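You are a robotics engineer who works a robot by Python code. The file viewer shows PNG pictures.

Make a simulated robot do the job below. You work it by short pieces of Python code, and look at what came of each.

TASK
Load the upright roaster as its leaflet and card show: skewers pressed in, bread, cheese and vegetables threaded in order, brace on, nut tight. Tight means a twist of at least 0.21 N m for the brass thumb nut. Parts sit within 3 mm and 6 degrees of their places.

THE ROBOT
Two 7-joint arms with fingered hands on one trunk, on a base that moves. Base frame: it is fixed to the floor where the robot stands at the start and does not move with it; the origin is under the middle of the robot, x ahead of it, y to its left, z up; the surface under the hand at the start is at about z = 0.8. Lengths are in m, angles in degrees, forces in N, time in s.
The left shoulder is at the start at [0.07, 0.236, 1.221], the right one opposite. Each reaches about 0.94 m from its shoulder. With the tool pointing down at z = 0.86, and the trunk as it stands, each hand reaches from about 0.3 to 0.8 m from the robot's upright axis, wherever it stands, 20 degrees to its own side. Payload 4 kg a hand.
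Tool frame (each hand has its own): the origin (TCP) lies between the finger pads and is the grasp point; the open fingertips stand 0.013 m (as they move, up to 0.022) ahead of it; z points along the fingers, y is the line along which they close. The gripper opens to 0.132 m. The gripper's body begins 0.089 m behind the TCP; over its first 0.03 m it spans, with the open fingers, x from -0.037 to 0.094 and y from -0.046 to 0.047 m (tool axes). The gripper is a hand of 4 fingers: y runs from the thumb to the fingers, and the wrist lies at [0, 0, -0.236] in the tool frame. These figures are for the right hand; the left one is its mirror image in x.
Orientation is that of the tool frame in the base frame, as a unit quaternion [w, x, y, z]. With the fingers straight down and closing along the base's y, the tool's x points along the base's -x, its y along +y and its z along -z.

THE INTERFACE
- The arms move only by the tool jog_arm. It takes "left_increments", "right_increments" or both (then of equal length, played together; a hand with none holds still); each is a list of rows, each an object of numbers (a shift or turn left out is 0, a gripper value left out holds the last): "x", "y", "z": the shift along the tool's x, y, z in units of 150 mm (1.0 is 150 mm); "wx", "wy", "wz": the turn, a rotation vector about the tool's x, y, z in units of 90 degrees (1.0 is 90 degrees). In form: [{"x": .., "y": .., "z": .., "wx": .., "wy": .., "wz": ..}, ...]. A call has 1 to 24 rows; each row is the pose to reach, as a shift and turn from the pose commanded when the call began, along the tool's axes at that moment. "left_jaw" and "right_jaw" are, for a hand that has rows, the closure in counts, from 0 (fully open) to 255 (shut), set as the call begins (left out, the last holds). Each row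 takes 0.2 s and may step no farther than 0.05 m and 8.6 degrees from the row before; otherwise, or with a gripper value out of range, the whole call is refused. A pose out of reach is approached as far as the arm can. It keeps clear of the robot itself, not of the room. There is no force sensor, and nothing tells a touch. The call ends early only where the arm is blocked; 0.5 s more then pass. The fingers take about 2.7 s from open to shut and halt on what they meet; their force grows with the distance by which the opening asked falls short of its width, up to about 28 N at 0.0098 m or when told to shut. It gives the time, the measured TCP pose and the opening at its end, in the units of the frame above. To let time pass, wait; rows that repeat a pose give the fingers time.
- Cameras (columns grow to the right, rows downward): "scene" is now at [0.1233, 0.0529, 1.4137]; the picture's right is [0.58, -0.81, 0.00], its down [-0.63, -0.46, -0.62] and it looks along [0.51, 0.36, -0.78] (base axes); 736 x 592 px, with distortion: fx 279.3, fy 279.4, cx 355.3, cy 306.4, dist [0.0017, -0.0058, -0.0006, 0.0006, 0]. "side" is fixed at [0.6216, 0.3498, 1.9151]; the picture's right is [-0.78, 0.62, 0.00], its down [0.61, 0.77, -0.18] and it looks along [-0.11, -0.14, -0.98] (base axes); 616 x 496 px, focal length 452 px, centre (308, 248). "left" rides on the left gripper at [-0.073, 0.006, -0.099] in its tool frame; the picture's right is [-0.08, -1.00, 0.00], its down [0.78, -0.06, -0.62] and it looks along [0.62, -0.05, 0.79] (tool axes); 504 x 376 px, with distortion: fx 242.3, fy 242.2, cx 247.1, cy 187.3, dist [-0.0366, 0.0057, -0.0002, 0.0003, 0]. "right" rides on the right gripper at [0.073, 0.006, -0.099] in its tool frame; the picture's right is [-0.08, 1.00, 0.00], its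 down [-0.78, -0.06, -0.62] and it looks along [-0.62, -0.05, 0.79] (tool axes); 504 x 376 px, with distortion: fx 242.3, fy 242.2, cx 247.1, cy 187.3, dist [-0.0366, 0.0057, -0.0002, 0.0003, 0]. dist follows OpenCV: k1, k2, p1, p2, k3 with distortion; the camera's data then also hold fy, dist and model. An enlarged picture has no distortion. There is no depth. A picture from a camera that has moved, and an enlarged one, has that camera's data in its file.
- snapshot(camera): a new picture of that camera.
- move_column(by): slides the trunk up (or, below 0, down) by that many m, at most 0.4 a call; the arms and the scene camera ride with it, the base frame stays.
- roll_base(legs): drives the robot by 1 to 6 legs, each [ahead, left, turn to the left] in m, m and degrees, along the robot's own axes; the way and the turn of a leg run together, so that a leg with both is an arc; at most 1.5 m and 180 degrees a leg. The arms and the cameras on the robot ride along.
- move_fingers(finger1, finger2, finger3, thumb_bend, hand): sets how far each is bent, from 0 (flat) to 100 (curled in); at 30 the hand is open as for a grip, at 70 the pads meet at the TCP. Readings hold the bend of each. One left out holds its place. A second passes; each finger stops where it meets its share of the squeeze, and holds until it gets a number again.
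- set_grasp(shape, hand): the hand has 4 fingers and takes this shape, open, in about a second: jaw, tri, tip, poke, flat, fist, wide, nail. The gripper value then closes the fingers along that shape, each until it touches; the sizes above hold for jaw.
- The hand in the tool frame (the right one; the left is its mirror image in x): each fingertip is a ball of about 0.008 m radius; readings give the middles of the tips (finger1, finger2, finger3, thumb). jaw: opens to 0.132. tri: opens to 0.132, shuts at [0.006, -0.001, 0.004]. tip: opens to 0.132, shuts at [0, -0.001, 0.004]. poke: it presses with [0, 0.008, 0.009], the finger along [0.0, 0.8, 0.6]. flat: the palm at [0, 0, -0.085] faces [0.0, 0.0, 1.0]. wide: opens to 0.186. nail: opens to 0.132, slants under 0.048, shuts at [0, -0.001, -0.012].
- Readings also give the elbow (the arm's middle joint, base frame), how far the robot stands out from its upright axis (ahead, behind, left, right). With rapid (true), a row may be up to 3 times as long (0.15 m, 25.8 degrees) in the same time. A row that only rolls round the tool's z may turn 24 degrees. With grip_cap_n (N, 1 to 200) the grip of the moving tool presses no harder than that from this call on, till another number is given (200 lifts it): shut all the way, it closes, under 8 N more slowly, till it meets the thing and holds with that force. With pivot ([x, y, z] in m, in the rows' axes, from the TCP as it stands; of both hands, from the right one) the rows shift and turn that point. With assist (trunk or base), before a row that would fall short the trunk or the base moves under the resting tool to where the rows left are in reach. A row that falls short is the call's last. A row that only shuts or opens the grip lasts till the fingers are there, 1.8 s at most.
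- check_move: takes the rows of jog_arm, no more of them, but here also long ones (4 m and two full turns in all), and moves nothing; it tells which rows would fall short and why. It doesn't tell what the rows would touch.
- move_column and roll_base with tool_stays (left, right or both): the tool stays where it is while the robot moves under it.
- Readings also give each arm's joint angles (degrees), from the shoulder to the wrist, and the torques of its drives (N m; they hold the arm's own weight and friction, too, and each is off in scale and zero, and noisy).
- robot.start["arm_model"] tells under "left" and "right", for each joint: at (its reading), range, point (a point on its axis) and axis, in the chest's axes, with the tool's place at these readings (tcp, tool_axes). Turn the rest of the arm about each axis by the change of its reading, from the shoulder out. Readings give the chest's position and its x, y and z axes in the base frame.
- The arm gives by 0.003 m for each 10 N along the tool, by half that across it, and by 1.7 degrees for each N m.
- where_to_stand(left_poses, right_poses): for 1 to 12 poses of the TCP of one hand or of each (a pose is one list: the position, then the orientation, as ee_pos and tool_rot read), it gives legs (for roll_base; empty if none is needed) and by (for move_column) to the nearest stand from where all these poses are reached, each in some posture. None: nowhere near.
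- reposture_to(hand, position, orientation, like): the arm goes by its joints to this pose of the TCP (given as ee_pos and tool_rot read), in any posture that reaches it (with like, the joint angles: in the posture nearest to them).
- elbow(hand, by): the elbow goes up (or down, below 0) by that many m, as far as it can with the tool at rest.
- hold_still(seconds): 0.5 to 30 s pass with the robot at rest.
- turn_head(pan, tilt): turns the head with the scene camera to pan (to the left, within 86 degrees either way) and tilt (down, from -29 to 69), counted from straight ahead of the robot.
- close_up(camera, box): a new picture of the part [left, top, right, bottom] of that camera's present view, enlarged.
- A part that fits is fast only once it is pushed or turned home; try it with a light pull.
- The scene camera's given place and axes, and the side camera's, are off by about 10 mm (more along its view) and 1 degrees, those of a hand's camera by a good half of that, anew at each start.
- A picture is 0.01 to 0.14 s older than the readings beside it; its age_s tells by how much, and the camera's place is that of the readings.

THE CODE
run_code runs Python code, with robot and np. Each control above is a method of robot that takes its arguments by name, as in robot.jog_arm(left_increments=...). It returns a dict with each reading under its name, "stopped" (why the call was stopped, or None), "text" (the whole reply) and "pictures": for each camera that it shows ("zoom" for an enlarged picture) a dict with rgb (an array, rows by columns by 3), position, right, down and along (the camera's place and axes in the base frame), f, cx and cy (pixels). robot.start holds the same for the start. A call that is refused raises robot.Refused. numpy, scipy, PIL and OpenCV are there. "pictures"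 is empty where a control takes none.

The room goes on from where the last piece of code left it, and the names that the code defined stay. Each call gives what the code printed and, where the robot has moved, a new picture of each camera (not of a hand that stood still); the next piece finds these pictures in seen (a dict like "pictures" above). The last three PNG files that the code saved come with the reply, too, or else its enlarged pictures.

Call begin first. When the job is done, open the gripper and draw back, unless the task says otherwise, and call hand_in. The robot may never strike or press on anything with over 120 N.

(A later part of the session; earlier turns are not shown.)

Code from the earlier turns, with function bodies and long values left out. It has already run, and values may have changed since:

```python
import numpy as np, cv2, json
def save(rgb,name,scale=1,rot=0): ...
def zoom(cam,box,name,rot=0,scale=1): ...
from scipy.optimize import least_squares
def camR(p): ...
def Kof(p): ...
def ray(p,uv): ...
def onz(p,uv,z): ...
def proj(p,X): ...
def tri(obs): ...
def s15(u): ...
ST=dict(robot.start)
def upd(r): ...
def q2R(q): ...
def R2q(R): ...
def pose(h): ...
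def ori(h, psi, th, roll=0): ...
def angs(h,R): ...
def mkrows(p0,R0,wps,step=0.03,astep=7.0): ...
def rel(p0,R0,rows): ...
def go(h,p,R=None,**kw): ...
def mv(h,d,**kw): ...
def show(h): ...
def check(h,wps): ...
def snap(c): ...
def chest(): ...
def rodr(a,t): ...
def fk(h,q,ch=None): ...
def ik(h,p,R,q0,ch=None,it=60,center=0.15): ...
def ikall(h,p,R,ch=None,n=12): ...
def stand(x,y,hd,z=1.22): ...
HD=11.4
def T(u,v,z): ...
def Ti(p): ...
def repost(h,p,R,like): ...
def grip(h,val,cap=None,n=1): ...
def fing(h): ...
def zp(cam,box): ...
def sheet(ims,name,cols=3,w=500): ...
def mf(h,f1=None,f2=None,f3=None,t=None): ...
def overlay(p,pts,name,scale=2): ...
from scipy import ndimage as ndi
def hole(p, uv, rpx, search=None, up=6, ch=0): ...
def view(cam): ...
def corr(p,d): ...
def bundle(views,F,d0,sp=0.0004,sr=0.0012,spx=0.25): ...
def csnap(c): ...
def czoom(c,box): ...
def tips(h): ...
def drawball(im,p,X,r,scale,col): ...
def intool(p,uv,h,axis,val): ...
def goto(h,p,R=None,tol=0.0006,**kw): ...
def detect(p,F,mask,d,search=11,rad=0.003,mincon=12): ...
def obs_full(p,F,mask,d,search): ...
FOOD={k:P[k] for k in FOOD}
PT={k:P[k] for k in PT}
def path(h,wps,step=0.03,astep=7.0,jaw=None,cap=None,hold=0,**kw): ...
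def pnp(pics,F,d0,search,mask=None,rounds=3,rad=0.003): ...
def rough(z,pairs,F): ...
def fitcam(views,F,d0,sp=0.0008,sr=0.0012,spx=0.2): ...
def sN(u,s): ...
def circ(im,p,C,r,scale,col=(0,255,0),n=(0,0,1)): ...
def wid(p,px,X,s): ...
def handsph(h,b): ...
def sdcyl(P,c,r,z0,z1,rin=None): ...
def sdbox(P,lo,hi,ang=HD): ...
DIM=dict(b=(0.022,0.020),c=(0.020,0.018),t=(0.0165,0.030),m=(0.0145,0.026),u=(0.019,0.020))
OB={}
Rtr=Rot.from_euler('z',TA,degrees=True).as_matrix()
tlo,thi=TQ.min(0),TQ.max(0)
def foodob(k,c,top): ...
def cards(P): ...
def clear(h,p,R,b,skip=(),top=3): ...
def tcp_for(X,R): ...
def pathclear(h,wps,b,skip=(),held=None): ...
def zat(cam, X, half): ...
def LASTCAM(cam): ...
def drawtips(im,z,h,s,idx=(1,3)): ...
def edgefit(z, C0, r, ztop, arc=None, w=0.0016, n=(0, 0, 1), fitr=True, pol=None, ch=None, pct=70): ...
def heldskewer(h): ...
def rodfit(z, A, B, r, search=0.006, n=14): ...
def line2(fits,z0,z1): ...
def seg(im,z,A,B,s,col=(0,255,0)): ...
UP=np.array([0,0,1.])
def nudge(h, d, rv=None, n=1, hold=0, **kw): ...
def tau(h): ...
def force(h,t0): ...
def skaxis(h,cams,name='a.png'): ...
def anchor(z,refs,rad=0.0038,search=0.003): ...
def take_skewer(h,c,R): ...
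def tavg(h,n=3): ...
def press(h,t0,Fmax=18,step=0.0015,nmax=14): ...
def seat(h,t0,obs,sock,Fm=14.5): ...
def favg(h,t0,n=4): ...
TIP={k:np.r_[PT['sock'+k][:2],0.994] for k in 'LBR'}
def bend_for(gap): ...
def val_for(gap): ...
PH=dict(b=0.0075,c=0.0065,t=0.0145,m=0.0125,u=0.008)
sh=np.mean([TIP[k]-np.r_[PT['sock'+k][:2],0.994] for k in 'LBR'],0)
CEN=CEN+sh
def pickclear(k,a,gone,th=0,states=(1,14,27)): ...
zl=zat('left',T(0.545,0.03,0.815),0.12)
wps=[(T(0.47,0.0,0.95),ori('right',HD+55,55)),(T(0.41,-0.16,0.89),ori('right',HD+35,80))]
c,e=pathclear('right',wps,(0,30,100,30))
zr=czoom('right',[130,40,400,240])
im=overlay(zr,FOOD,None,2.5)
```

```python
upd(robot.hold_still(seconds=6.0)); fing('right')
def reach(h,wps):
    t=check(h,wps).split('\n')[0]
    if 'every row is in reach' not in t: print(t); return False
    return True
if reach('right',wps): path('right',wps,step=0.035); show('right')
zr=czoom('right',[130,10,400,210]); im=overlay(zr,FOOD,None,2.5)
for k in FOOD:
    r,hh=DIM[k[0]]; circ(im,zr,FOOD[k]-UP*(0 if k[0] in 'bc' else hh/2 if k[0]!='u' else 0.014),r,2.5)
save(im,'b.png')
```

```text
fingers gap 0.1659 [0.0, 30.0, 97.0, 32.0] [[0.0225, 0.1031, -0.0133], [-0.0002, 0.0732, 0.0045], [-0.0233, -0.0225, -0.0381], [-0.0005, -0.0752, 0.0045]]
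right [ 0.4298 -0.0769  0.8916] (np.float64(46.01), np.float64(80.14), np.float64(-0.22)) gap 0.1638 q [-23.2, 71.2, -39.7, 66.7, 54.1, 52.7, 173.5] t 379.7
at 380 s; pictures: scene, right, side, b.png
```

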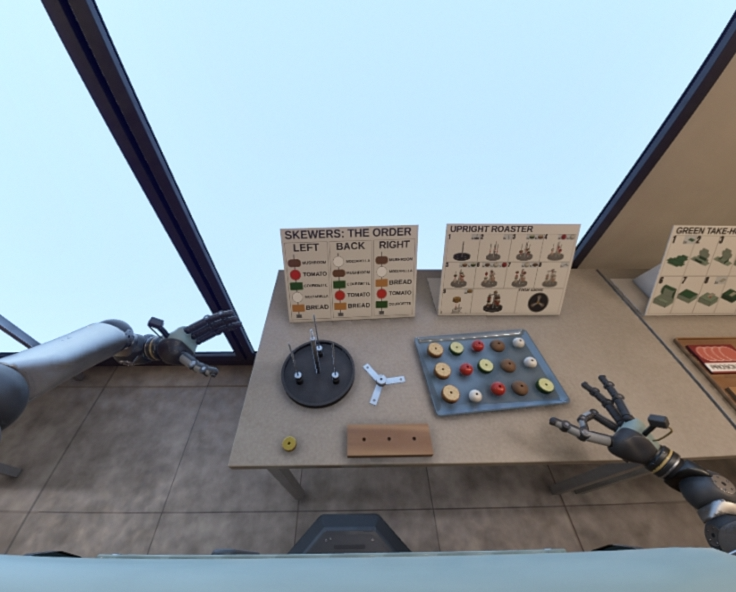

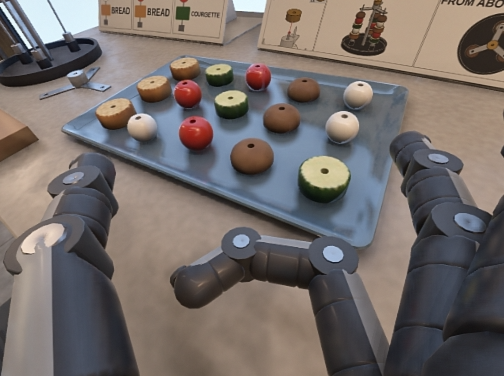

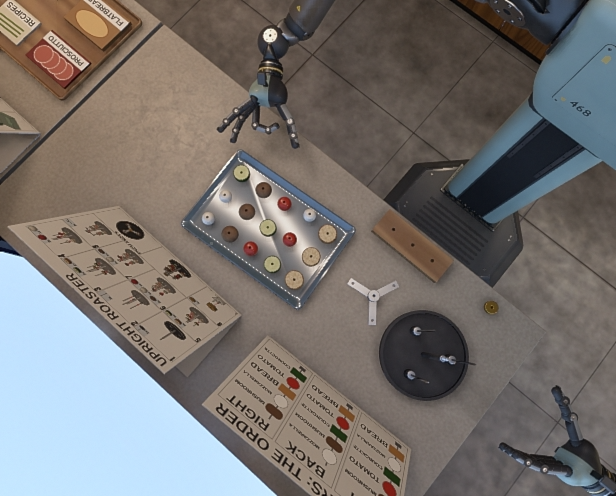

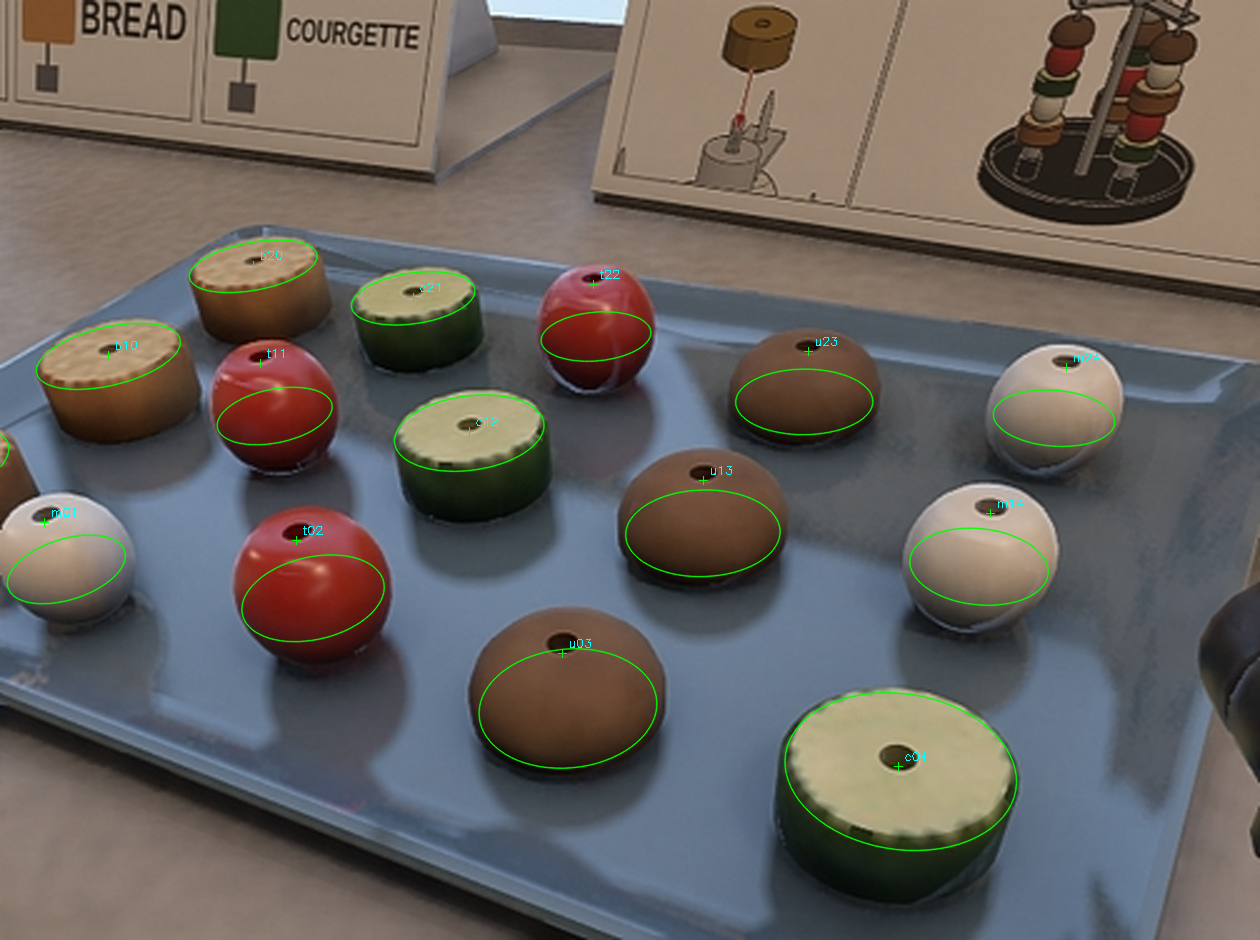

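```python
zs1=czoom('side',[195,155,345,295]); RM={}
for k in FOOD:
    r0=dict(b=0.023,c=0.021,t=0.018,m=0.016,u=0.021)[k[0]]; zc_=FOOD[k][2]-dict(b=0.008,c=0.008,t=0.015,m=0.013,u=0.013)[k[0]]
    C,rr,e=edgefit(zs1,FOOD[k],r0,zc_,w=0.003); RM.setdefault(k[0],[]).append(round(rr*1e3,1))
print(RM)
DIM=dict(b=(0.023,0.020),c=(0.021,0.018),t=(0.018,0.030),m=(0.016,0.026),u=(0.021,0.020))
def foodob(k,c,top):
    r,hh=DIM[k[0]]
    if k[0] in 'tm': return lambda P: np.maximum(np.linalg.norm(P-np.r_[c[:2],top-hh/2],axis=1)-r,sdcyl(P,c,r,top-hh,top))
    if k[0]=='u': return lambda P: sdcyl(P,c,r-0.01,top-hh+0.005,top-0.01)-0.01
    return lambda P: sdcyl(P,c,r-0.002,top-hh,top-0.002)-0.002
for k in FOOD: OB[k]=foodob(k,FOOD[k],FOOD[k][2])
def trayrim(P):
    Q=P@Rtr; d=np.minimum(np.minimum(Q[:,0]-tlo[0],thi[0]-Q[:,0]),np.minimum(Q[:,1]-tlo[1],thi[1]-Q[:,1])); X=np.c_[d,P[:,2]]; o=np.full(len(P),9.)
    for a,b in [((0.002,0.8125),(0.006,0.8125)),((0.006,0.8125),(0.018,0.802))]:
        a,b=np.array(a),np.array(b); t=np.clip((X-a)@(b-a)/((b-a)@(b-a)),0,1); o=np.minimum(o,np.linalg.norm(X-a-np.outer(t,b-a),axis=1)-0.002)
    return o
OB['trayrim']=trayrim
def pickclear(k,a,gone,th=0,extra=0.011):
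    r=DIM[k[0]][0]; R=ori('right',HD+a,th); p=tcp_for(FOOD[k]-UP*PH[k[0]],R); bo_=bend_for(2*r+extra)
    return clear('right',p,R,(0,bo_,100,bo_),list(gone)+[k,'tray','table'],1)[0]
for k in ['b00','b10','b20','c04','c21','c12']:
    o=[(a,)+pickclear(k,a,[]) for a in range(90,400,10)]; print(k,sorted(o,key=lambda x:-x[1])[:7])
```

```text
{'b': [np.float64(21.1), np.float64(23.1), np.float64(21.2)], 'c': [np.float64(19.2), np.float64(21.1), np.float64(19.8)], 't': [np.float64(17.8), np.float64(18.0), np.float64(17.9)], 'm': [np.float64(16.6), np.float64(16.1), np.float64(16.9)], 'u': [np.float64(21.1), np.float64(21.0), np.float64(20.9)]}
b00 [(320, 5.7, 'trayrim', 'f2_2'), (220, 5.4, 'trayrim', 'f2_2'), (230, 5.2, 'trayrim', 'f2_2'), (150, 5.0, 'trayrim', 'f2_2'), (140, 4.2, 'trayrim', 'th_2'), (210, 3.3, 'trayrim', 'f2_2'), (330, 3.1, 'trayrim', 'th_2')]
b10 [(130, 10.1, 'b00', 'th_2'), (240, 9.2, 'b20', 'th_2'), (230, 7.9, 'trayrim', 'f2_2'), (140, 7.4, 'trayrim', 'f2_2'), (320, 5.7, 'trayrim', 'th_2'), (220, 5.2, 'trayrim', 'f2_2'), (150, 4.8, 'trayrim', 'f2_2')]
b20 [(140, 7.2, 'trayrim', 'f2_2'), (230, 6.2, 'trayrim', 'th_2'), (130, 5.7, 'trayrim', 'f2_2'), (320, 5.6, 'trayrim', 'th_2'), (220, 5.0, 'trayrim', 'f2_2'), (150, 4.6, 'trayrim', 'f2_2'), (120, 3.6, 'b10', 'th_2')]
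c04 [(310, 3.3, 'trayrim', 'f2_2'), (240, 2.6, 'trayrim', 'th_2'), (300, 1.3, 'trayrim', 'f2_2'), (250, 1.1, 'trayrim', 'f2_2'), (130, 0.6, 'u13', 'f1_2'), (320, 0.5, 'trayrim', 'f2_2'), (290, -0.0, 'trayrim', 'f2_2')]
c21 [(140, 8.0, 'trayrim', 'f2_2'), (150, 7.5, 'b20', 'f2_2'), (330, 6.3, 'b20', 'th_2'), (320, 5.5, 'c12', 'f1_2'), (130, 5.4, 'trayrim', 'f2_2'), (120, 3.4, 'trayrim', 'f2_2'), (240, 3.1, 'trayrim', 'th_2')]
c12 [(330, 12.2, 'u13', 'f2_2'), (150, 11.0, 'u13', 'th_2'), (240, 8.8, 'm01', 'f1_2'), (320, 6.7, 'u03', 'f1_2'), (340, 6.3, 't11', 'th_2'), (140, 5.6, 'c21', 'f1_2'), (160, 5.6, 'u13', 'th_2')]
at 380 s; pictures: 691_zoom.png
```

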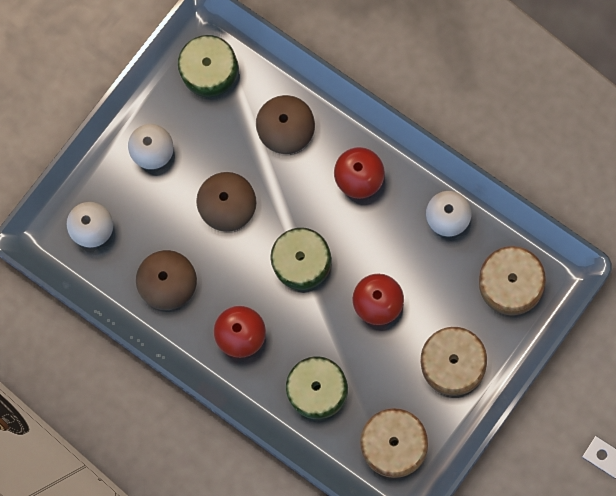

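```python
h='right'
def oriV(a): return ori('right',HD+a,0)
def heading():
    R=pose('right')[1]; a=np.degrees(np.arctan2(R[1,0],R[0,0]))-HD; j7=ST['right_joint angles'][6]
    return a+360*round((255-j7-a)/360)
def vpath(pts):
    # pts: list of (pos, heading); headings are unwrapped so that the wrist turns the right way
    p0=pose('right')[0]; a0=heading(); wps=[]
    for p,a in pts:
        n=max(1,int(np.ceil(abs(a-a0)/60)))
        for i in range(1,n+1): wps.append((p0+(np.array(p)-p0)*i/n,oriV(a0+(a-a0)*i/n)))
        p0,a0=np.array(p),a
    return wps
def setgap(g,wait=True):
    b=bend_for(g); mf('right',0,b,100,b)
    for i in range(6):
        if not wait or abs(gap()-g)<0.0025: break
        upd(robot.hold_still(seconds=0.7))
def gap(h='right'):
    t=np.array(ST[h+'_fingertips']); return t[1,1]-t[3,1]-0.017
def tophole(X,search=0.004,half=0.035,cam='right'):
    z=zat(cam,X,half); dep=(X-z['position'])@z['along']; hh=hole(z,proj(z,X),0.003*z['f']/dep,search*z['f']/dep)
    if hh is None or hh['err']>0.06 or hh['con']<25: print('hole?',hh); return z,None
    return z,onz(z,hh['uv'],X[2])
k='b10'; a=130; R=oriV(a); pg=tcp_for(FOOD[k]-UP*PH[k[0]],R)
wps=[(T(0.48,-0.05,0.95),ori(h,HD+70,45)),(T(0.53,0.05,0.95),ori(h,HD+115,15)),(pg+UP*0.07,R)]
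c,e=pathclear(h,wps,(0,30,100,30))
if c>15 and reach(h,wps): path(h,wps,step=0.035); show(h)
setgap(2*DIM[k[0]][0]+0.011); fing(h); print(gap())
z,X=tophole(FOOD[k]); print((X-FOOD[k])*1e3)
z=zat(h,FOOD[k]+UP*0.02,0.08); im=overlay(z,{'x':X},None,2); drawtips(im,z,h,2); save(im,'a.png')
```

```text
clear [(51.4, 'm01', 'th_2', 42), (53.8, 'table', 'block', 0), (75.5, 'trayrim', 'f3_0', 3), (100.5, 'u03', 'f3_1', 10)] ikerr 0.0 margin 4 elbow z 1.215
right [0.5097 0.2073 0.8889] (np.float64(141.57), np.float64(-0.11), np.float64(-0.32)) gap 0.1638 q [83.3, 43.6, -102.6, 92.0, -73.1, -5.7, 97.4] t 384.3
fingers gap 0.1287 [3.0, 45.0, 100.0, 52.0] [[0.0235, 0.1007, -0.012], [-0.0005, 0.0487, 0.0088], [-0.0223, -0.0217, -0.0439], [-0.0003, -0.0397, 0.0042]]
0.0714
[0.8524 0.3684 0.    ]
at 391 s; pictures: scene, right, side, a.png
```

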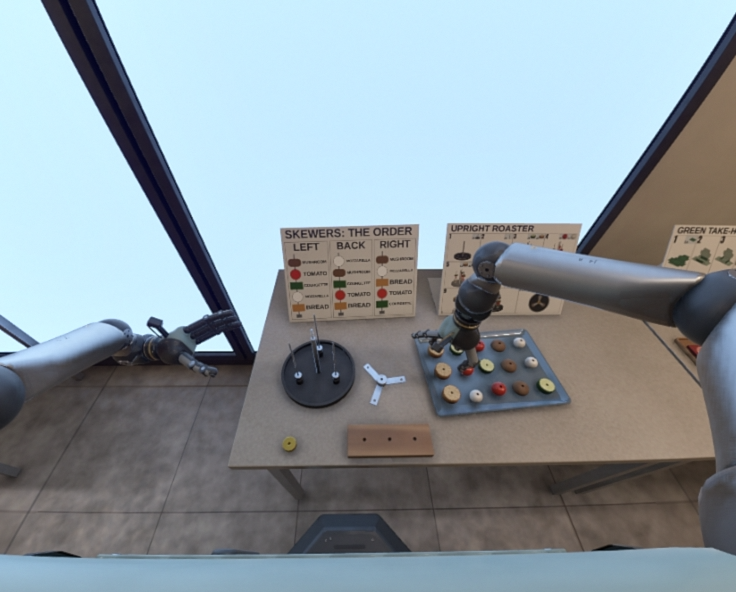

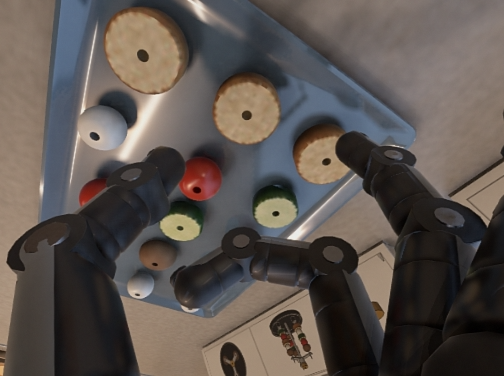

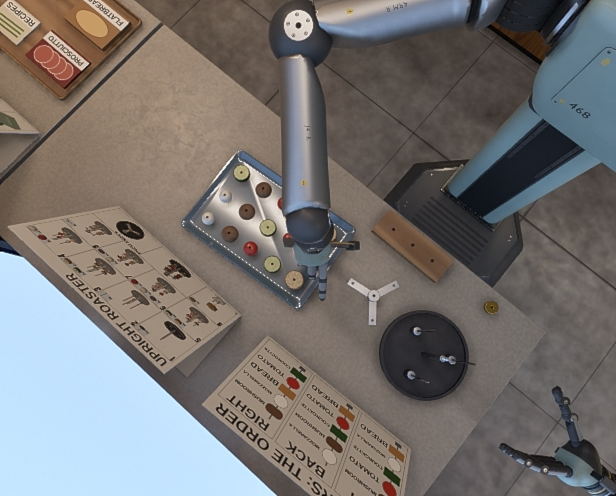

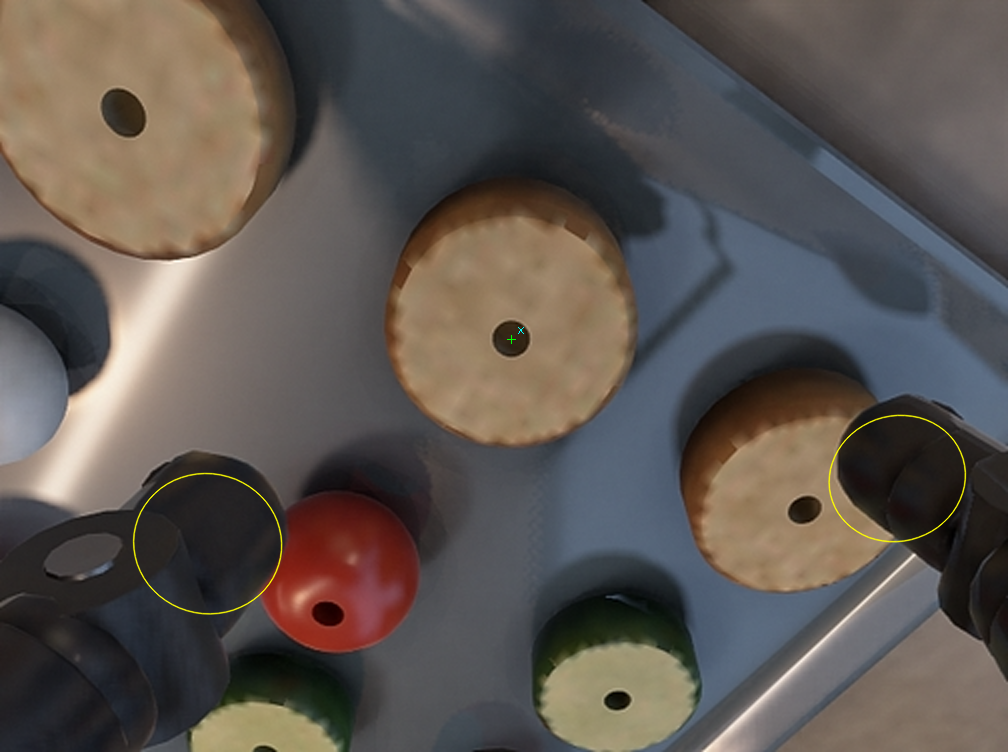

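```python
def setcap(c,h='right'): upd(robot.jog_arm(**{h+'_increments':[dict(x=0.0)]},grip_cap_n=c))
def ft(): t=ST['right_fingertips']; return ST['right_shape'],ST['right_bend'],t[1],t[3],round(gap()*1e3,1),ST['time_s']
upd(robot.hold_still(seconds=2)); print(ft())
setcap(12); print(ft())
for b in (52.5,55,57,58.5,52.5):
    mf(h,None,b,None,b); print(b,ft()); upd(robot.hold_still(seconds=1)); print('   ',ft())
```

```text
('fingers', [3.0, 45.0, 100.0, 52.0], [-0.0005, 0.0487, 0.0088], [-0.0003, -0.0397, 0.0042], np.float64(71.4), 392.6)
('fingers', [2.0, 47.0, 100.0, 52.0], [0.0001, 0.0449, 0.0079], [-0.0003, -0.0397, 0.0042], np.float64(67.6), 393.2)
52.5 ('fingers', [2.0, 52.0, 100.0, 52.0], [-0.0007, 0.0375, 0.0056], [-0.0003, -0.0397, 0.0042], np.float64(60.2), 394.1)
    ('fingers', [2.0, 52.0, 100.0, 52.0], [-0.0007, 0.0375, 0.0056], [-0.0003, -0.0397, 0.0042], np.float64(60.2), 395.1)
55 ('fingers', [2.0, 55.0, 100.0, 55.0], [0.0006, 0.0332, 0.005], [-0.0001, -0.0355, 0.0034], np.float64(51.7), 396.0)
    ('fingers', [2.0, 55.0, 100.0, 55.0], [0.0006, 0.0332, 0.005], [-0.0001, -0.0355, 0.0034], np.float64(51.7), 397.0)
57 ('fingers', [2.0, 56.0, 100.0, 56.0], [-0.0006, 0.0308, 0.0049], [0.0002, -0.0335, 0.0048], np.float64(47.3), 397.9)
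    ('fingers', [2.0, 56.0, 100.0, 56.0], [-0.0006, 0.0308, 0.0049], [0.0002, -0.0335, 0.0048], np.float64(47.3), 398.9)
58.5 ('fingers', [2.0, 58.0, 100.0, 58.0], [-0.0002, 0.0276, 0.0049], [-0.0002, -0.0298, 0.0042], np.float64(40.4), 399.8)
    ('fingers', [2.0, 58.0, 100.0, 58.0], [-0.0002, 0.0276, 0.0049], [-0.0002, -0.0298, 0.0042], np.float64(40.4), 400.8)
52.5 ('fingers', [2.0, 52.0, 100.0, 52.0], [-0.0003, 0.0369, 0.0051], [0.0003, -0.0387, 0.0042], np.float64(58.6), 401.7)
    ('fingers', [2.0, 52.0, 100.0, 52.0], [-0.0003, 0.0369, 0.0051], [0.0003, -0.0387, 0.0042], np.float64(58.6), 402.7)
at 403 s; pictures: scene, side
```

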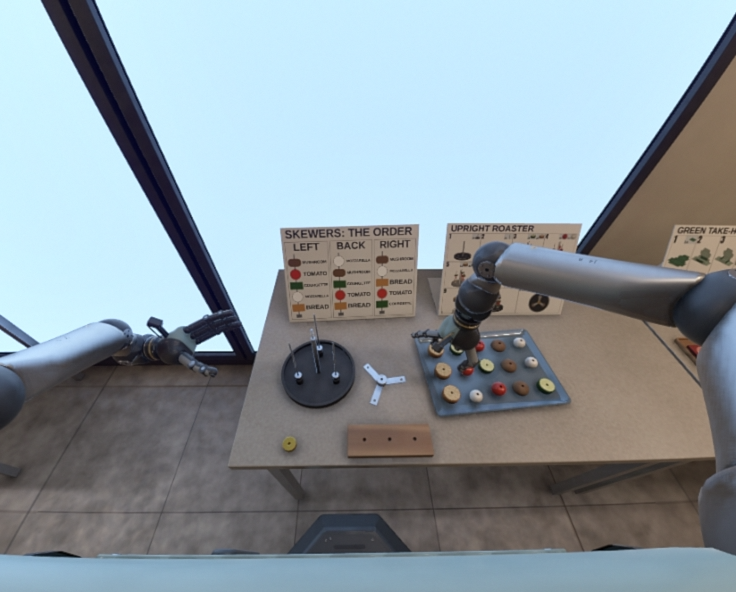

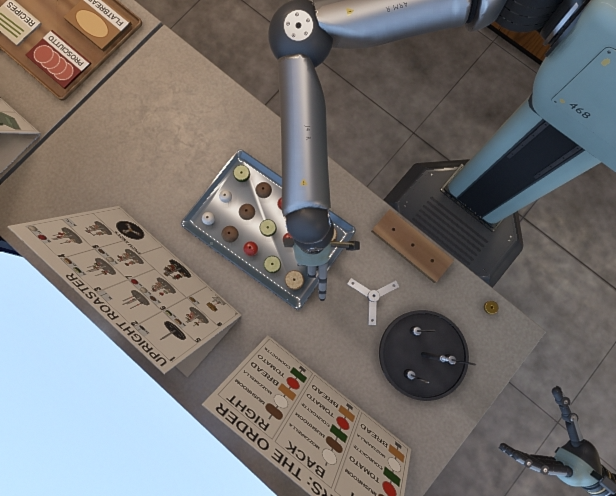

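```python
def bend_for(g): return float(55+(0.0515-g)/0.00335)
def setgap(g): b=bend_for(g); mf('right',None,b,None,b)
PINCH=np.array([0,-0.0003,0.0045])
def pinchpos(h='right'): p,R=pose(h); return p+R@PINCH
HELD={}
def descend_grab(k,R,X,over=0.0035):
    h='right'; r=DIM[k[0]][0]; pg=tcp_for(X-UP*PH[k[0]],R)
    go(h,pg+UP*0.016,R,step=0.015)
    z,X2=tophole(X); X=X if X2 is None else X2
    go(h,tcp_for(X-UP*PH[k[0]],R)+UP*0.0005,R,step=0.006)
    for it in range(5):
        z,X2=tophole(X)
        if X2 is None: print('no hole'); save(z['rgb'],'a.png',2); return False
        X=X2; dd=X-UP*PH[k[0]]-pinchpos(); print('  piece - pinch',np.round(dd*1e3,1))
        if (np.hypot(*dd[:2])<0.0009 and abs(dd[2])<0.0011) or it==4: break
        nudge(h,dd*0.7,hold=1)
    ims=[z['rgb']]; pt,Rt=pose(h); HELD['top']=Rt.T@(X-pt); HELD['k']=k
    setgap(2*r+0.002); setgap(2*r-over); print('  grip',ft())
    z,X3=tophole(X); ims.append(z['rgb']); print('  moved by closing',None if X3 is None else np.round((X3-X)*1e3,1))
    nudge(h,[0,0,0.012],n=3); nudge(h,[0,0,0.05],n=4)
    pt,Rt=pose(h); Xe=pt+Rt@HELD['top']; z,X4=tophole(Xe); ims.append(z['rgb']); print('  in hand',None if X4 is None else np.round(Rt.T@(X4-Xe)*1e3,1),ft())
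    sheet(ims,'a.png',3,504)
    if X4 is None: return False
    HELD['top']=Rt.T@(X4-pt); OB.pop(k); return True
setgap(2*DIM[k[0]][0]+0.011)
print(descend_grab(k,R,X))
```

```text
piece - pinch [ 0.5  3.2 -1.2]
  piece - pinch [-0.2  1.9  1.5]
  piece - pinch [ 1.2 -0.4  0.2]
  piece - pinch [-0.5 -0.3  0.1]
  grip ('fingers', [2.0, 57.0, 100.0, 56.0], [0.0, 0.0306, 0.0054], [0.0, -0.0309, 0.003], np.float64(44.5), 409.8)
  moved by closing [1.5 0.8 0. ]
  in hand [0.  1.9 0. ] ('fingers', [2.0, 57.0, 100.0, 57.0], [0.0007, 0.0294, 0.0047], [0.0006, -0.0309, 0.0042], np.float64(43.3), 412.1)
True
at 412 s; pictures: scene, right, side, a.png
```

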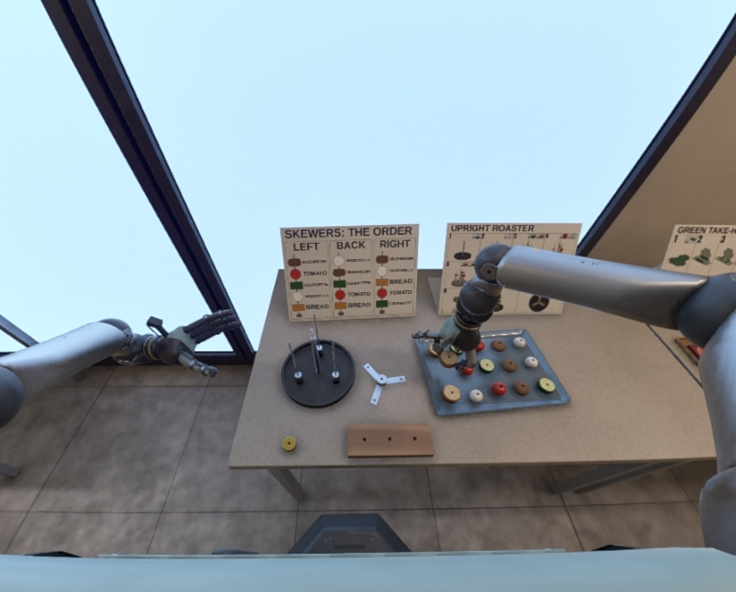

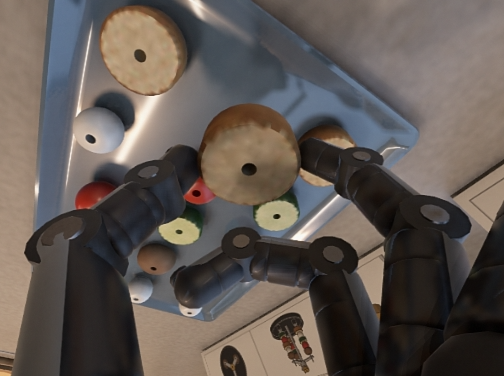

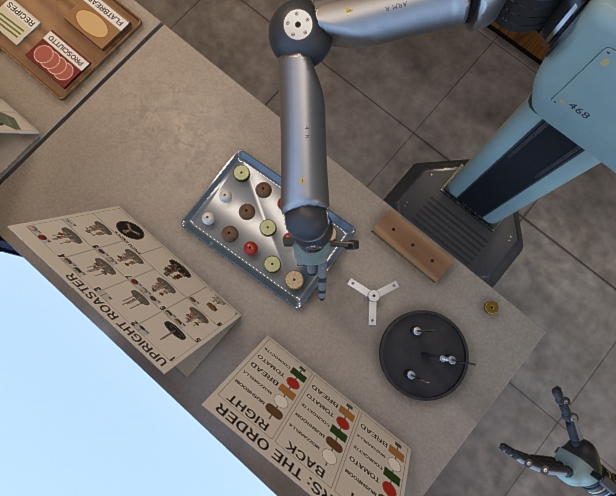

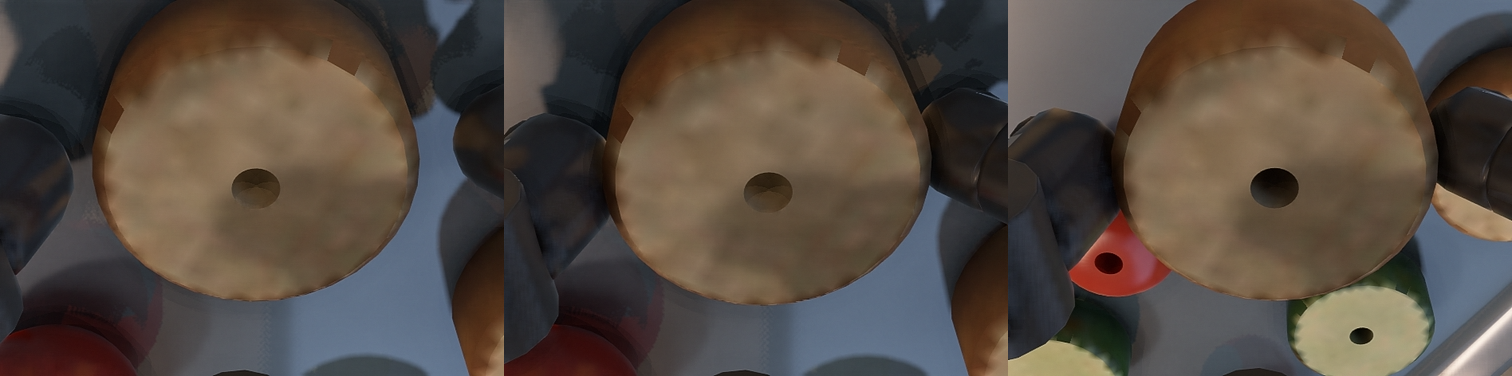

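```python
STACK={'L':0.844,'B':0.844,'R':0.844}
def heldsph():
    k=HELD['k']; r,hh=DIM[k[0]]; c=HELD['top']+[0,0,hh/2]
    return np.array([list(c+(r-hh/2)*np.array([np.cos(t),np.sin(t),0]))+[hh/2] for t in np.arange(0,6.28,0.785)])
def heldtop(): pt,Rt=pose('right'); return pt+Rt@HELD['top']
def carry(s,a,gapz=0.008):
    h='right'; k=HELD['k']; r,hh=DIM[k[0]]; R=oriV(a); p1=TIP[s]+UP*(gapz+hh)-R@HELD['top']; p0=pose(h)[0]; a0=heading()
    mid=T(0.54,0.30,1.055)
    wps=vpath([(np.r_[(0.6*p0+0.4*mid)[:2],1.0],a0+(a-a0)*0.4),(mid,a0+(a-a0)*0.8),(np.r_[p1[:2],1.055],a),(p1+UP*0.008,a)])
    b=ST['right_bend']; c,e=pathclear(h,wps,b,held=heldsph(),skip=['tray','table'])
    if c<6 or not reach(h,wps): return False
    if not path(h,wps,step=0.03,astep=7): return False
    return go(h,p1,R,step=0.008)
def measure(s,name='b.png',verbose=True):
    h='right'; k=HELD['k']; r,hh=DIM[k[0]]; top=heldtop(); tp=TIP[s]; rows=[];rhs=[];ims=[];out={}
    zeq=dict(b=0.5,c=0.5,t=0.5,m=0.5,u=0.68)[k[0]]; C=top-UP*hh*zeq
    for cam in ('left','scene','right'):
        own=cam=='right'; z=zat(cam,tp+UP*(0.0 if not own else -0.03),0.05 if not own else 0.055); im=overlay(z,{},None,1)
        if own:
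            zz,X=tophole(top); 
            if X is None: continue
            lo=STACK[s]+0.004; hi=min(max(lo+0.02,top[2]-0.085),0.975)
            zr=zat(cam,np.r_[tp[:2],(lo+hi)/2],0.05); im=overlay(zr,{},None,1); z=zr
            A,B,lat=rodfit(z,np.r_[tp[:2],lo],np.r_[tp[:2],hi],0.0021,0.003); seg(im,z,A,B,1); sk=(A+B)/2; pc=X; out['own2d']=X-tp
            HELD['top']=pose(h)[1].T@(X-pose(h)[0])
        else:
            lo=max(STACK[s]+0.006,0.955); A,B,lat=rodfit(z,np.r_[tp[:2],lo],np.r_[tp[:2],0.985],0.0021,0.003); seg(im,z,A,B,1); sk=(A+B)/2
            if cam=='left':
                dz=dict(b=0.005,c=0.004,t=0.001,m=0.001,u=0.001)[k[0]]; A2,B2,_=rodfit(z,C-UP*dz,C+UP*dz,r-0.0001,0.004,n=7); pc=(A2+B2)/2
                for sg in(-1,1): seg(im,z,pc+lat*r*sg-UP*0.004,pc+lat*r*sg+UP*0.004,1,(255,255,0))
            else:
                dep=(top-z['position'])@z['along']; hl=hole(z,proj(z,top),0.003*z['f']/dep,0.005*z['f']/dep)
                if hl is None or hl['err']>0.08 or hl['con']<20: ims.append(im); print('  scene hole not seen',hl); continue
                pc=onz(z,hl['uv'],top[2]); cv2.drawMarker(im,tuple(np.round(hl['uv']).astype(int)),(255,255,0),cv2.MARKER_CROSS,7,1)
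        d=(pc-sk)@np.r_[lat[:2],0]; rows.append(lat[:2]); rhs.append(d); out[cam]=round(d*1e3,2); ims.append(im)
    M=np.array(rows); off=np.linalg.lstsq(M,np.array(rhs),rcond=None)[0]; res=(M@off-rhs)*1e3
    if name: sheet(ims,name,3,504)
    if verbose: print('  offset',np.round(off*1e3,1),'per cam',{a:(np.round(b[:2]*1e3,1) if a=='own2d' else float(b)) for a,b in out.items()},'res',np.round(res,1),'gap z',round((top[2]-hh-tp[2])*1e3,1))
    return off,res,out
print(carry('L',120)); show(h)
off,res,out=measure('L')
save(zat('left',TIP['L']+UP*0.01,0.045)['rgb'],'c.png',2)
```

```text
clear [(18.4, 'skL', 'held', 52), (31.4, 'post', 'held', 52), (44.2, 'skR', 'held', 38), (59.0, 'b00', 'th_2', 0)] ikerr 0.0 margin 9 elbow z 1.292
True
right [0.4068 0.5966 1.0183] (np.float64(131.07), np.float64(0.0), np.float64(0.0)) gap 0.1209 q [104.9, -13.8, -111.3, 71.1, -70.7, 21.5, 145.7] t 417.4
  scene hole not seen {'uv': array([346.2181, 247.2122]), 'a': 12.063920974731445, 'b': 9.612563133239746, 'con': 2.023693084716797, 'err': 0.16527145034178153}
  offset [ 1.2 -2.4] per cam {'left': 0.99, 'own2d': array([-0.9, -0.2]), 'right': -0.53} res [-0. -0.] gap z 7.0
at 417 s; pictures: scene, right, side, b.png, c.png
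```

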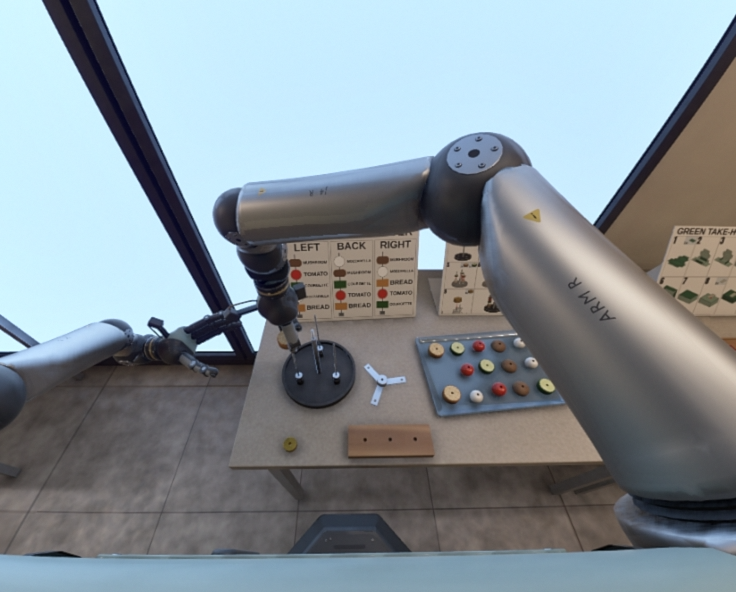

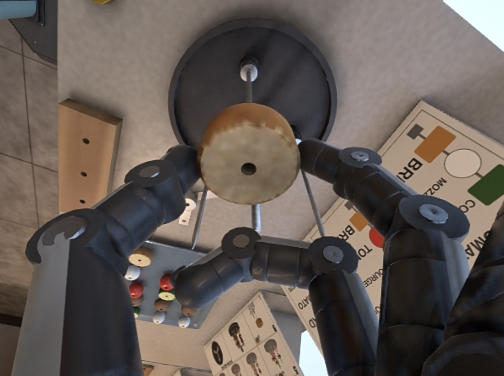

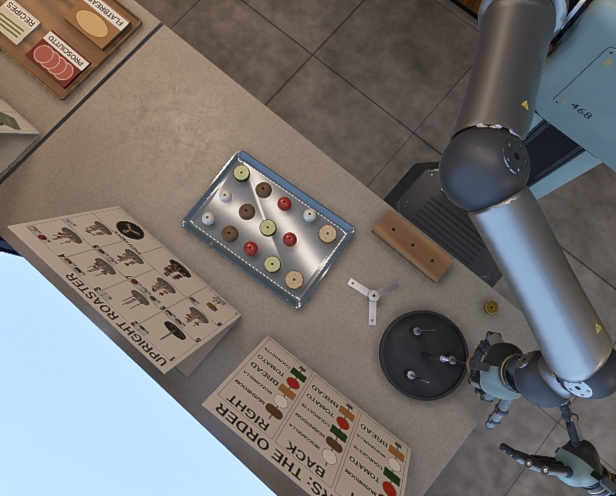

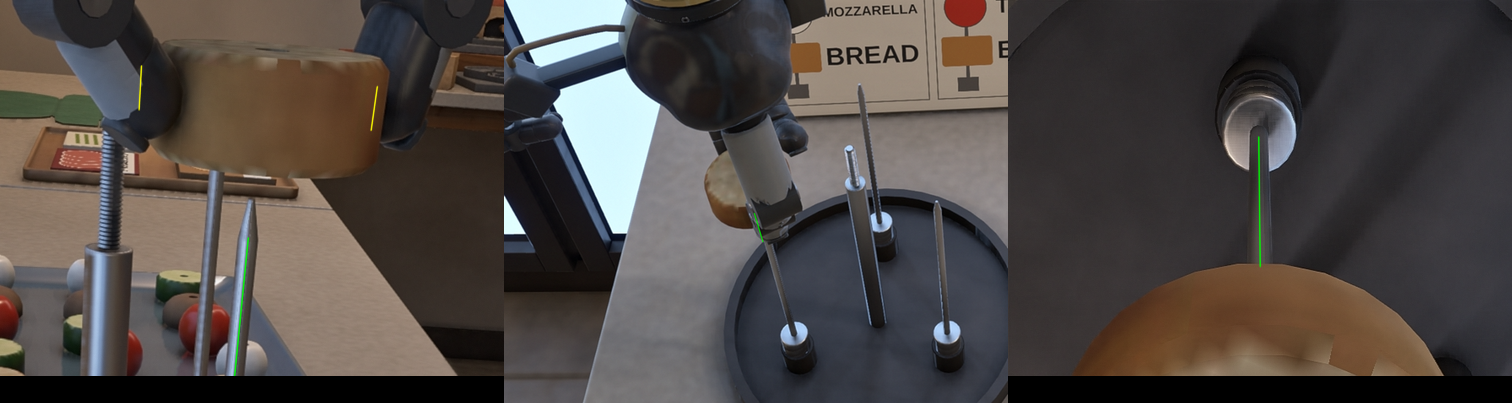

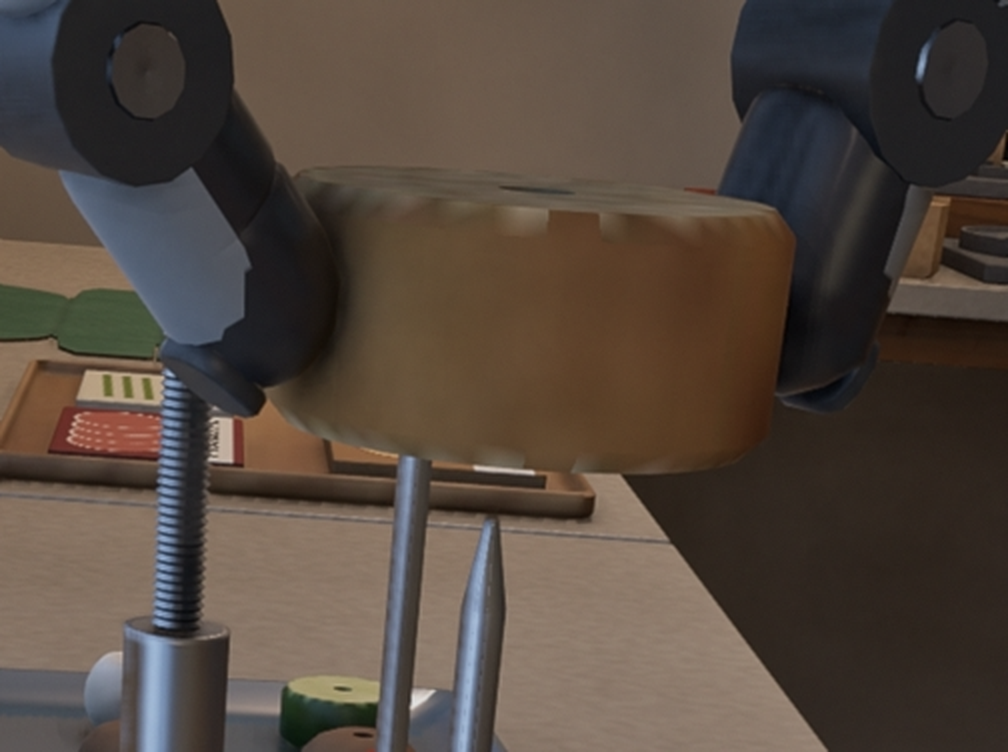

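```python
RRIM=0.1035
def rimfit(z,C0,fitr=False):
    img=ndi.gaussian_filter(np.asarray(z['rgb']).astype(np.float32).sum(2),0.8); H,W=img.shape; C=np.array(C0[:2],float); r=RRIM; w=0.004
    for it in range(3):
        P=[];Wt=[];A=[]
        for a in np.linspace(0,2*np.pi,180,endpoint=False):
            dr=np.array([np.cos(a),np.sin(a),0]); e=np.r_[C,0]+dr*r; zz=0.82 if (z['position']-e)@dr<0 else 0.80
            rr=np.linspace(r-w,r+w,61); uv=proj(z,np.r_[C,zz]+np.outer(rr,dr))
            if uv.min()<2 or uv[:,0].max()>W-3 or uv[:,1].max()>H-3: continue
            pr=ndi.map_coordinates(img,[uv[:,1],uv[:,0]],order=1); g=np.gradient(pr); kk=g[2:-2].argmax()+2
            if pr[:8].mean()<0.62*pr[-8:].mean() and pr[-8:].mean()>200: P.append(np.r_[C,zz]+rr[kk]*dr); Wt.append(g[kk]); A.append(a)
        P=np.array(P)
        if len(P)<20: return None,None,len(P)
        s=least_squares(lambda x:(np.hypot(P[:,0]-x[0],P[:,1]-x[1])-(x[2] if fitr else r))/0.0002,[C[0],C[1],r],loss='cauchy',x_scale=0.001)
        C=s.x[:2]; r=s.x[2] if fitr else r; w=0.003
    return C,r,(len(P),round(float(np.median(np.abs(s.fun))*0.2),3))
zr=zat('right',np.r_[CEN[:2],0.82],0.13)
C,r_,e=rimfit(zr,CEN,True); print((C-CEN[:2])*1e3,r_,e)
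zd=zat('side',np.r_[CEN[:2],0.82],0.14); C2,r2,e2=rimfit(zd,CEN,True); print('side',(C2-CEN[:2])*1e3,r2,e2)
z=zat('right',np.r_[TIP['L'][:2],0.844],0.03); cc,rr,e=edgefit(z,TIP['L'],0.0085,0.844,w=0.002,pol=-1); print('collar',(cc-TIP['L'])*1e3,rr,e)
im=overlay(zr,{},None,2); circ(im,zr,np.r_[C,0.82],r_,2); circ(im,zr,np.r_[C,0.80],r_,2,(255,0,0)); save(im,'a.png')
zl=zat('left',TIP['L']+UP*0.01,0.045); zz,X=tophole(heldtop()); print('own',(X-TIP['L'])*1e3)
X2,e=tri([(zl,sN((538,189),2)),(zz,proj(zz,X))]); tl=onz(zl,sN((491,518),2),0.994); print('tri',(X2-TIP['L'])*1e3,e); overlay(zl,{'t':TIP['L'],'x':X,'S':TIP['S']},'b.png',2);
```

```text
[-0.0415 -0.7415] 0.10388568654210839 (62, 0.099)
side [-0.2143 -0.0397] 0.10373249239573724 (92, 0.097)
collar [   0.2915   -0.3578 -150.4347] 0.008595889263114108 0.03988018161875038
own [-0.8659 -0.247  27.0018]
tri [-0.7601 -0.8273 25.8436] [0.0003342632758671975, 0.00033426327586693087]
at 417 s; pictures: a.png, b.png
```

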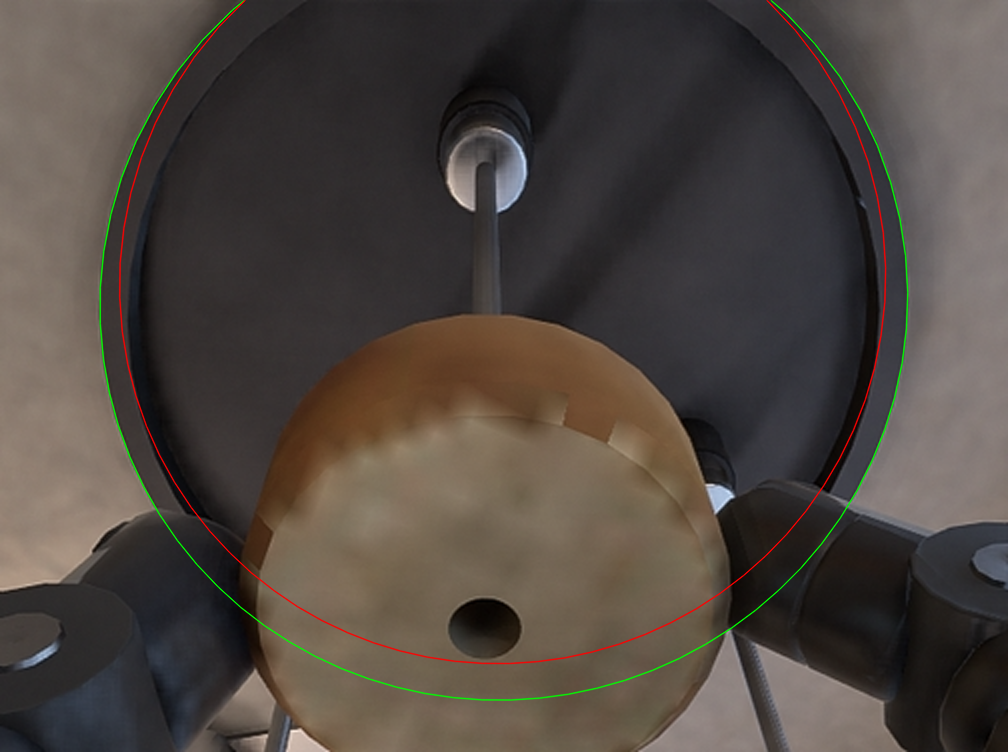

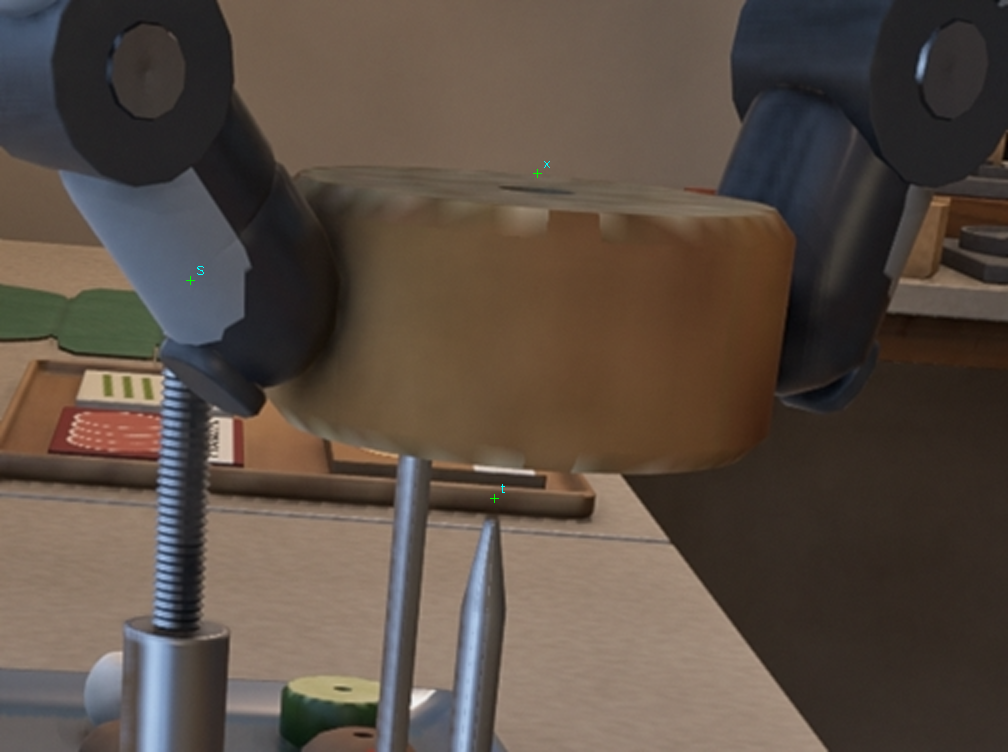

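```python
RRIM=0.1038
def measure(s):
    h='right'; k=HELD['k']; r,hh=DIM[k[0]]; pt,Rt=pose(h)
    zz,X=tophole(heldtop())
    if X is None: return None,None
    HELD['top']=Rt.T@(X-pt)
    C,_,e=rimfit(zat(h,np.r_[CEN[:2],0.82],0.15),CEN); an=np.zeros(2) if C is None or np.linalg.norm(C-CEN[:2])>0.003 else C-CEN[:2]
    off=X[:2]+HELD.get('dbot',np.zeros(2))-TIP[s][:2]-an; gz=X[2]-hh-TIP[s][2]
    print('  offset',np.round(off*1e3,1),'anchor',np.round(an*1e3,1),e,'gap',round(gz*1e3,1)); return off,gz
def leftview(s,half=0.045):
    z=zat('left',TIP[s]+UP*0.008,half); im=overlay(z,{'t':TIP[s],'x':heldtop()},None,1); return im
def align(s,gapz=0.004,tol=0.0008):
    for it in range(6):
        off,gz=measure(s)
        if off is None: return False
        if np.linalg.norm(off)<tol and abs(gz-gapz)<0.002: return True
        if it<5: nudge('right',np.r_[-off*(0.75 if np.linalg.norm(off)<0.002 else 1),gapz-gz],hold=1)
    return np.linalg.norm(off)<0.0013
def inhand():
    pt,Rt=pose('right'); z,X=tophole(heldtop()); return z,(None if X is None else np.round((Rt.T@(X-pt)-HELD['top'])*1e3,1))
ok=align('L'); ims=[leftview('L')]; print(ok)
if ok:
    t0=tau(h)
    for dz in (0.009,0.010,0.012):
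        nudge(h,[0,0,-dz],n=4,hold=1); z,d=inhand(); print(pose(h)[0],d,np.round(force(h,t0),1)); ims+=[leftview('L')]
        if d is not None and np.abs(d).max()>1.2: break
    ims+=[z['rgb']]
sheet(ims,'a.png',3,504)
```

```text
offset [-0.6  0.4] anchor [-0.2 -0.6] (63, 0.102) gap 7.0
  offset [-2.4  1. ] anchor [ 0.  -0.4] (64, 0.184) gap 5.9
  offset [ 2.  -1.5] anchor [-0.3 -0.6] (64, 0.1) gap 1.8
  offset [-0.2  0.4] anchor [-0.5 -0.2] (61, 0.1) gap 3.4
True
[0.4083 0.5962 1.003 ] [ 0.   1.4 -0. ] [-0.5 -0.7  1.3]
at 420 s; pictures: scene, right, side, a.png
```

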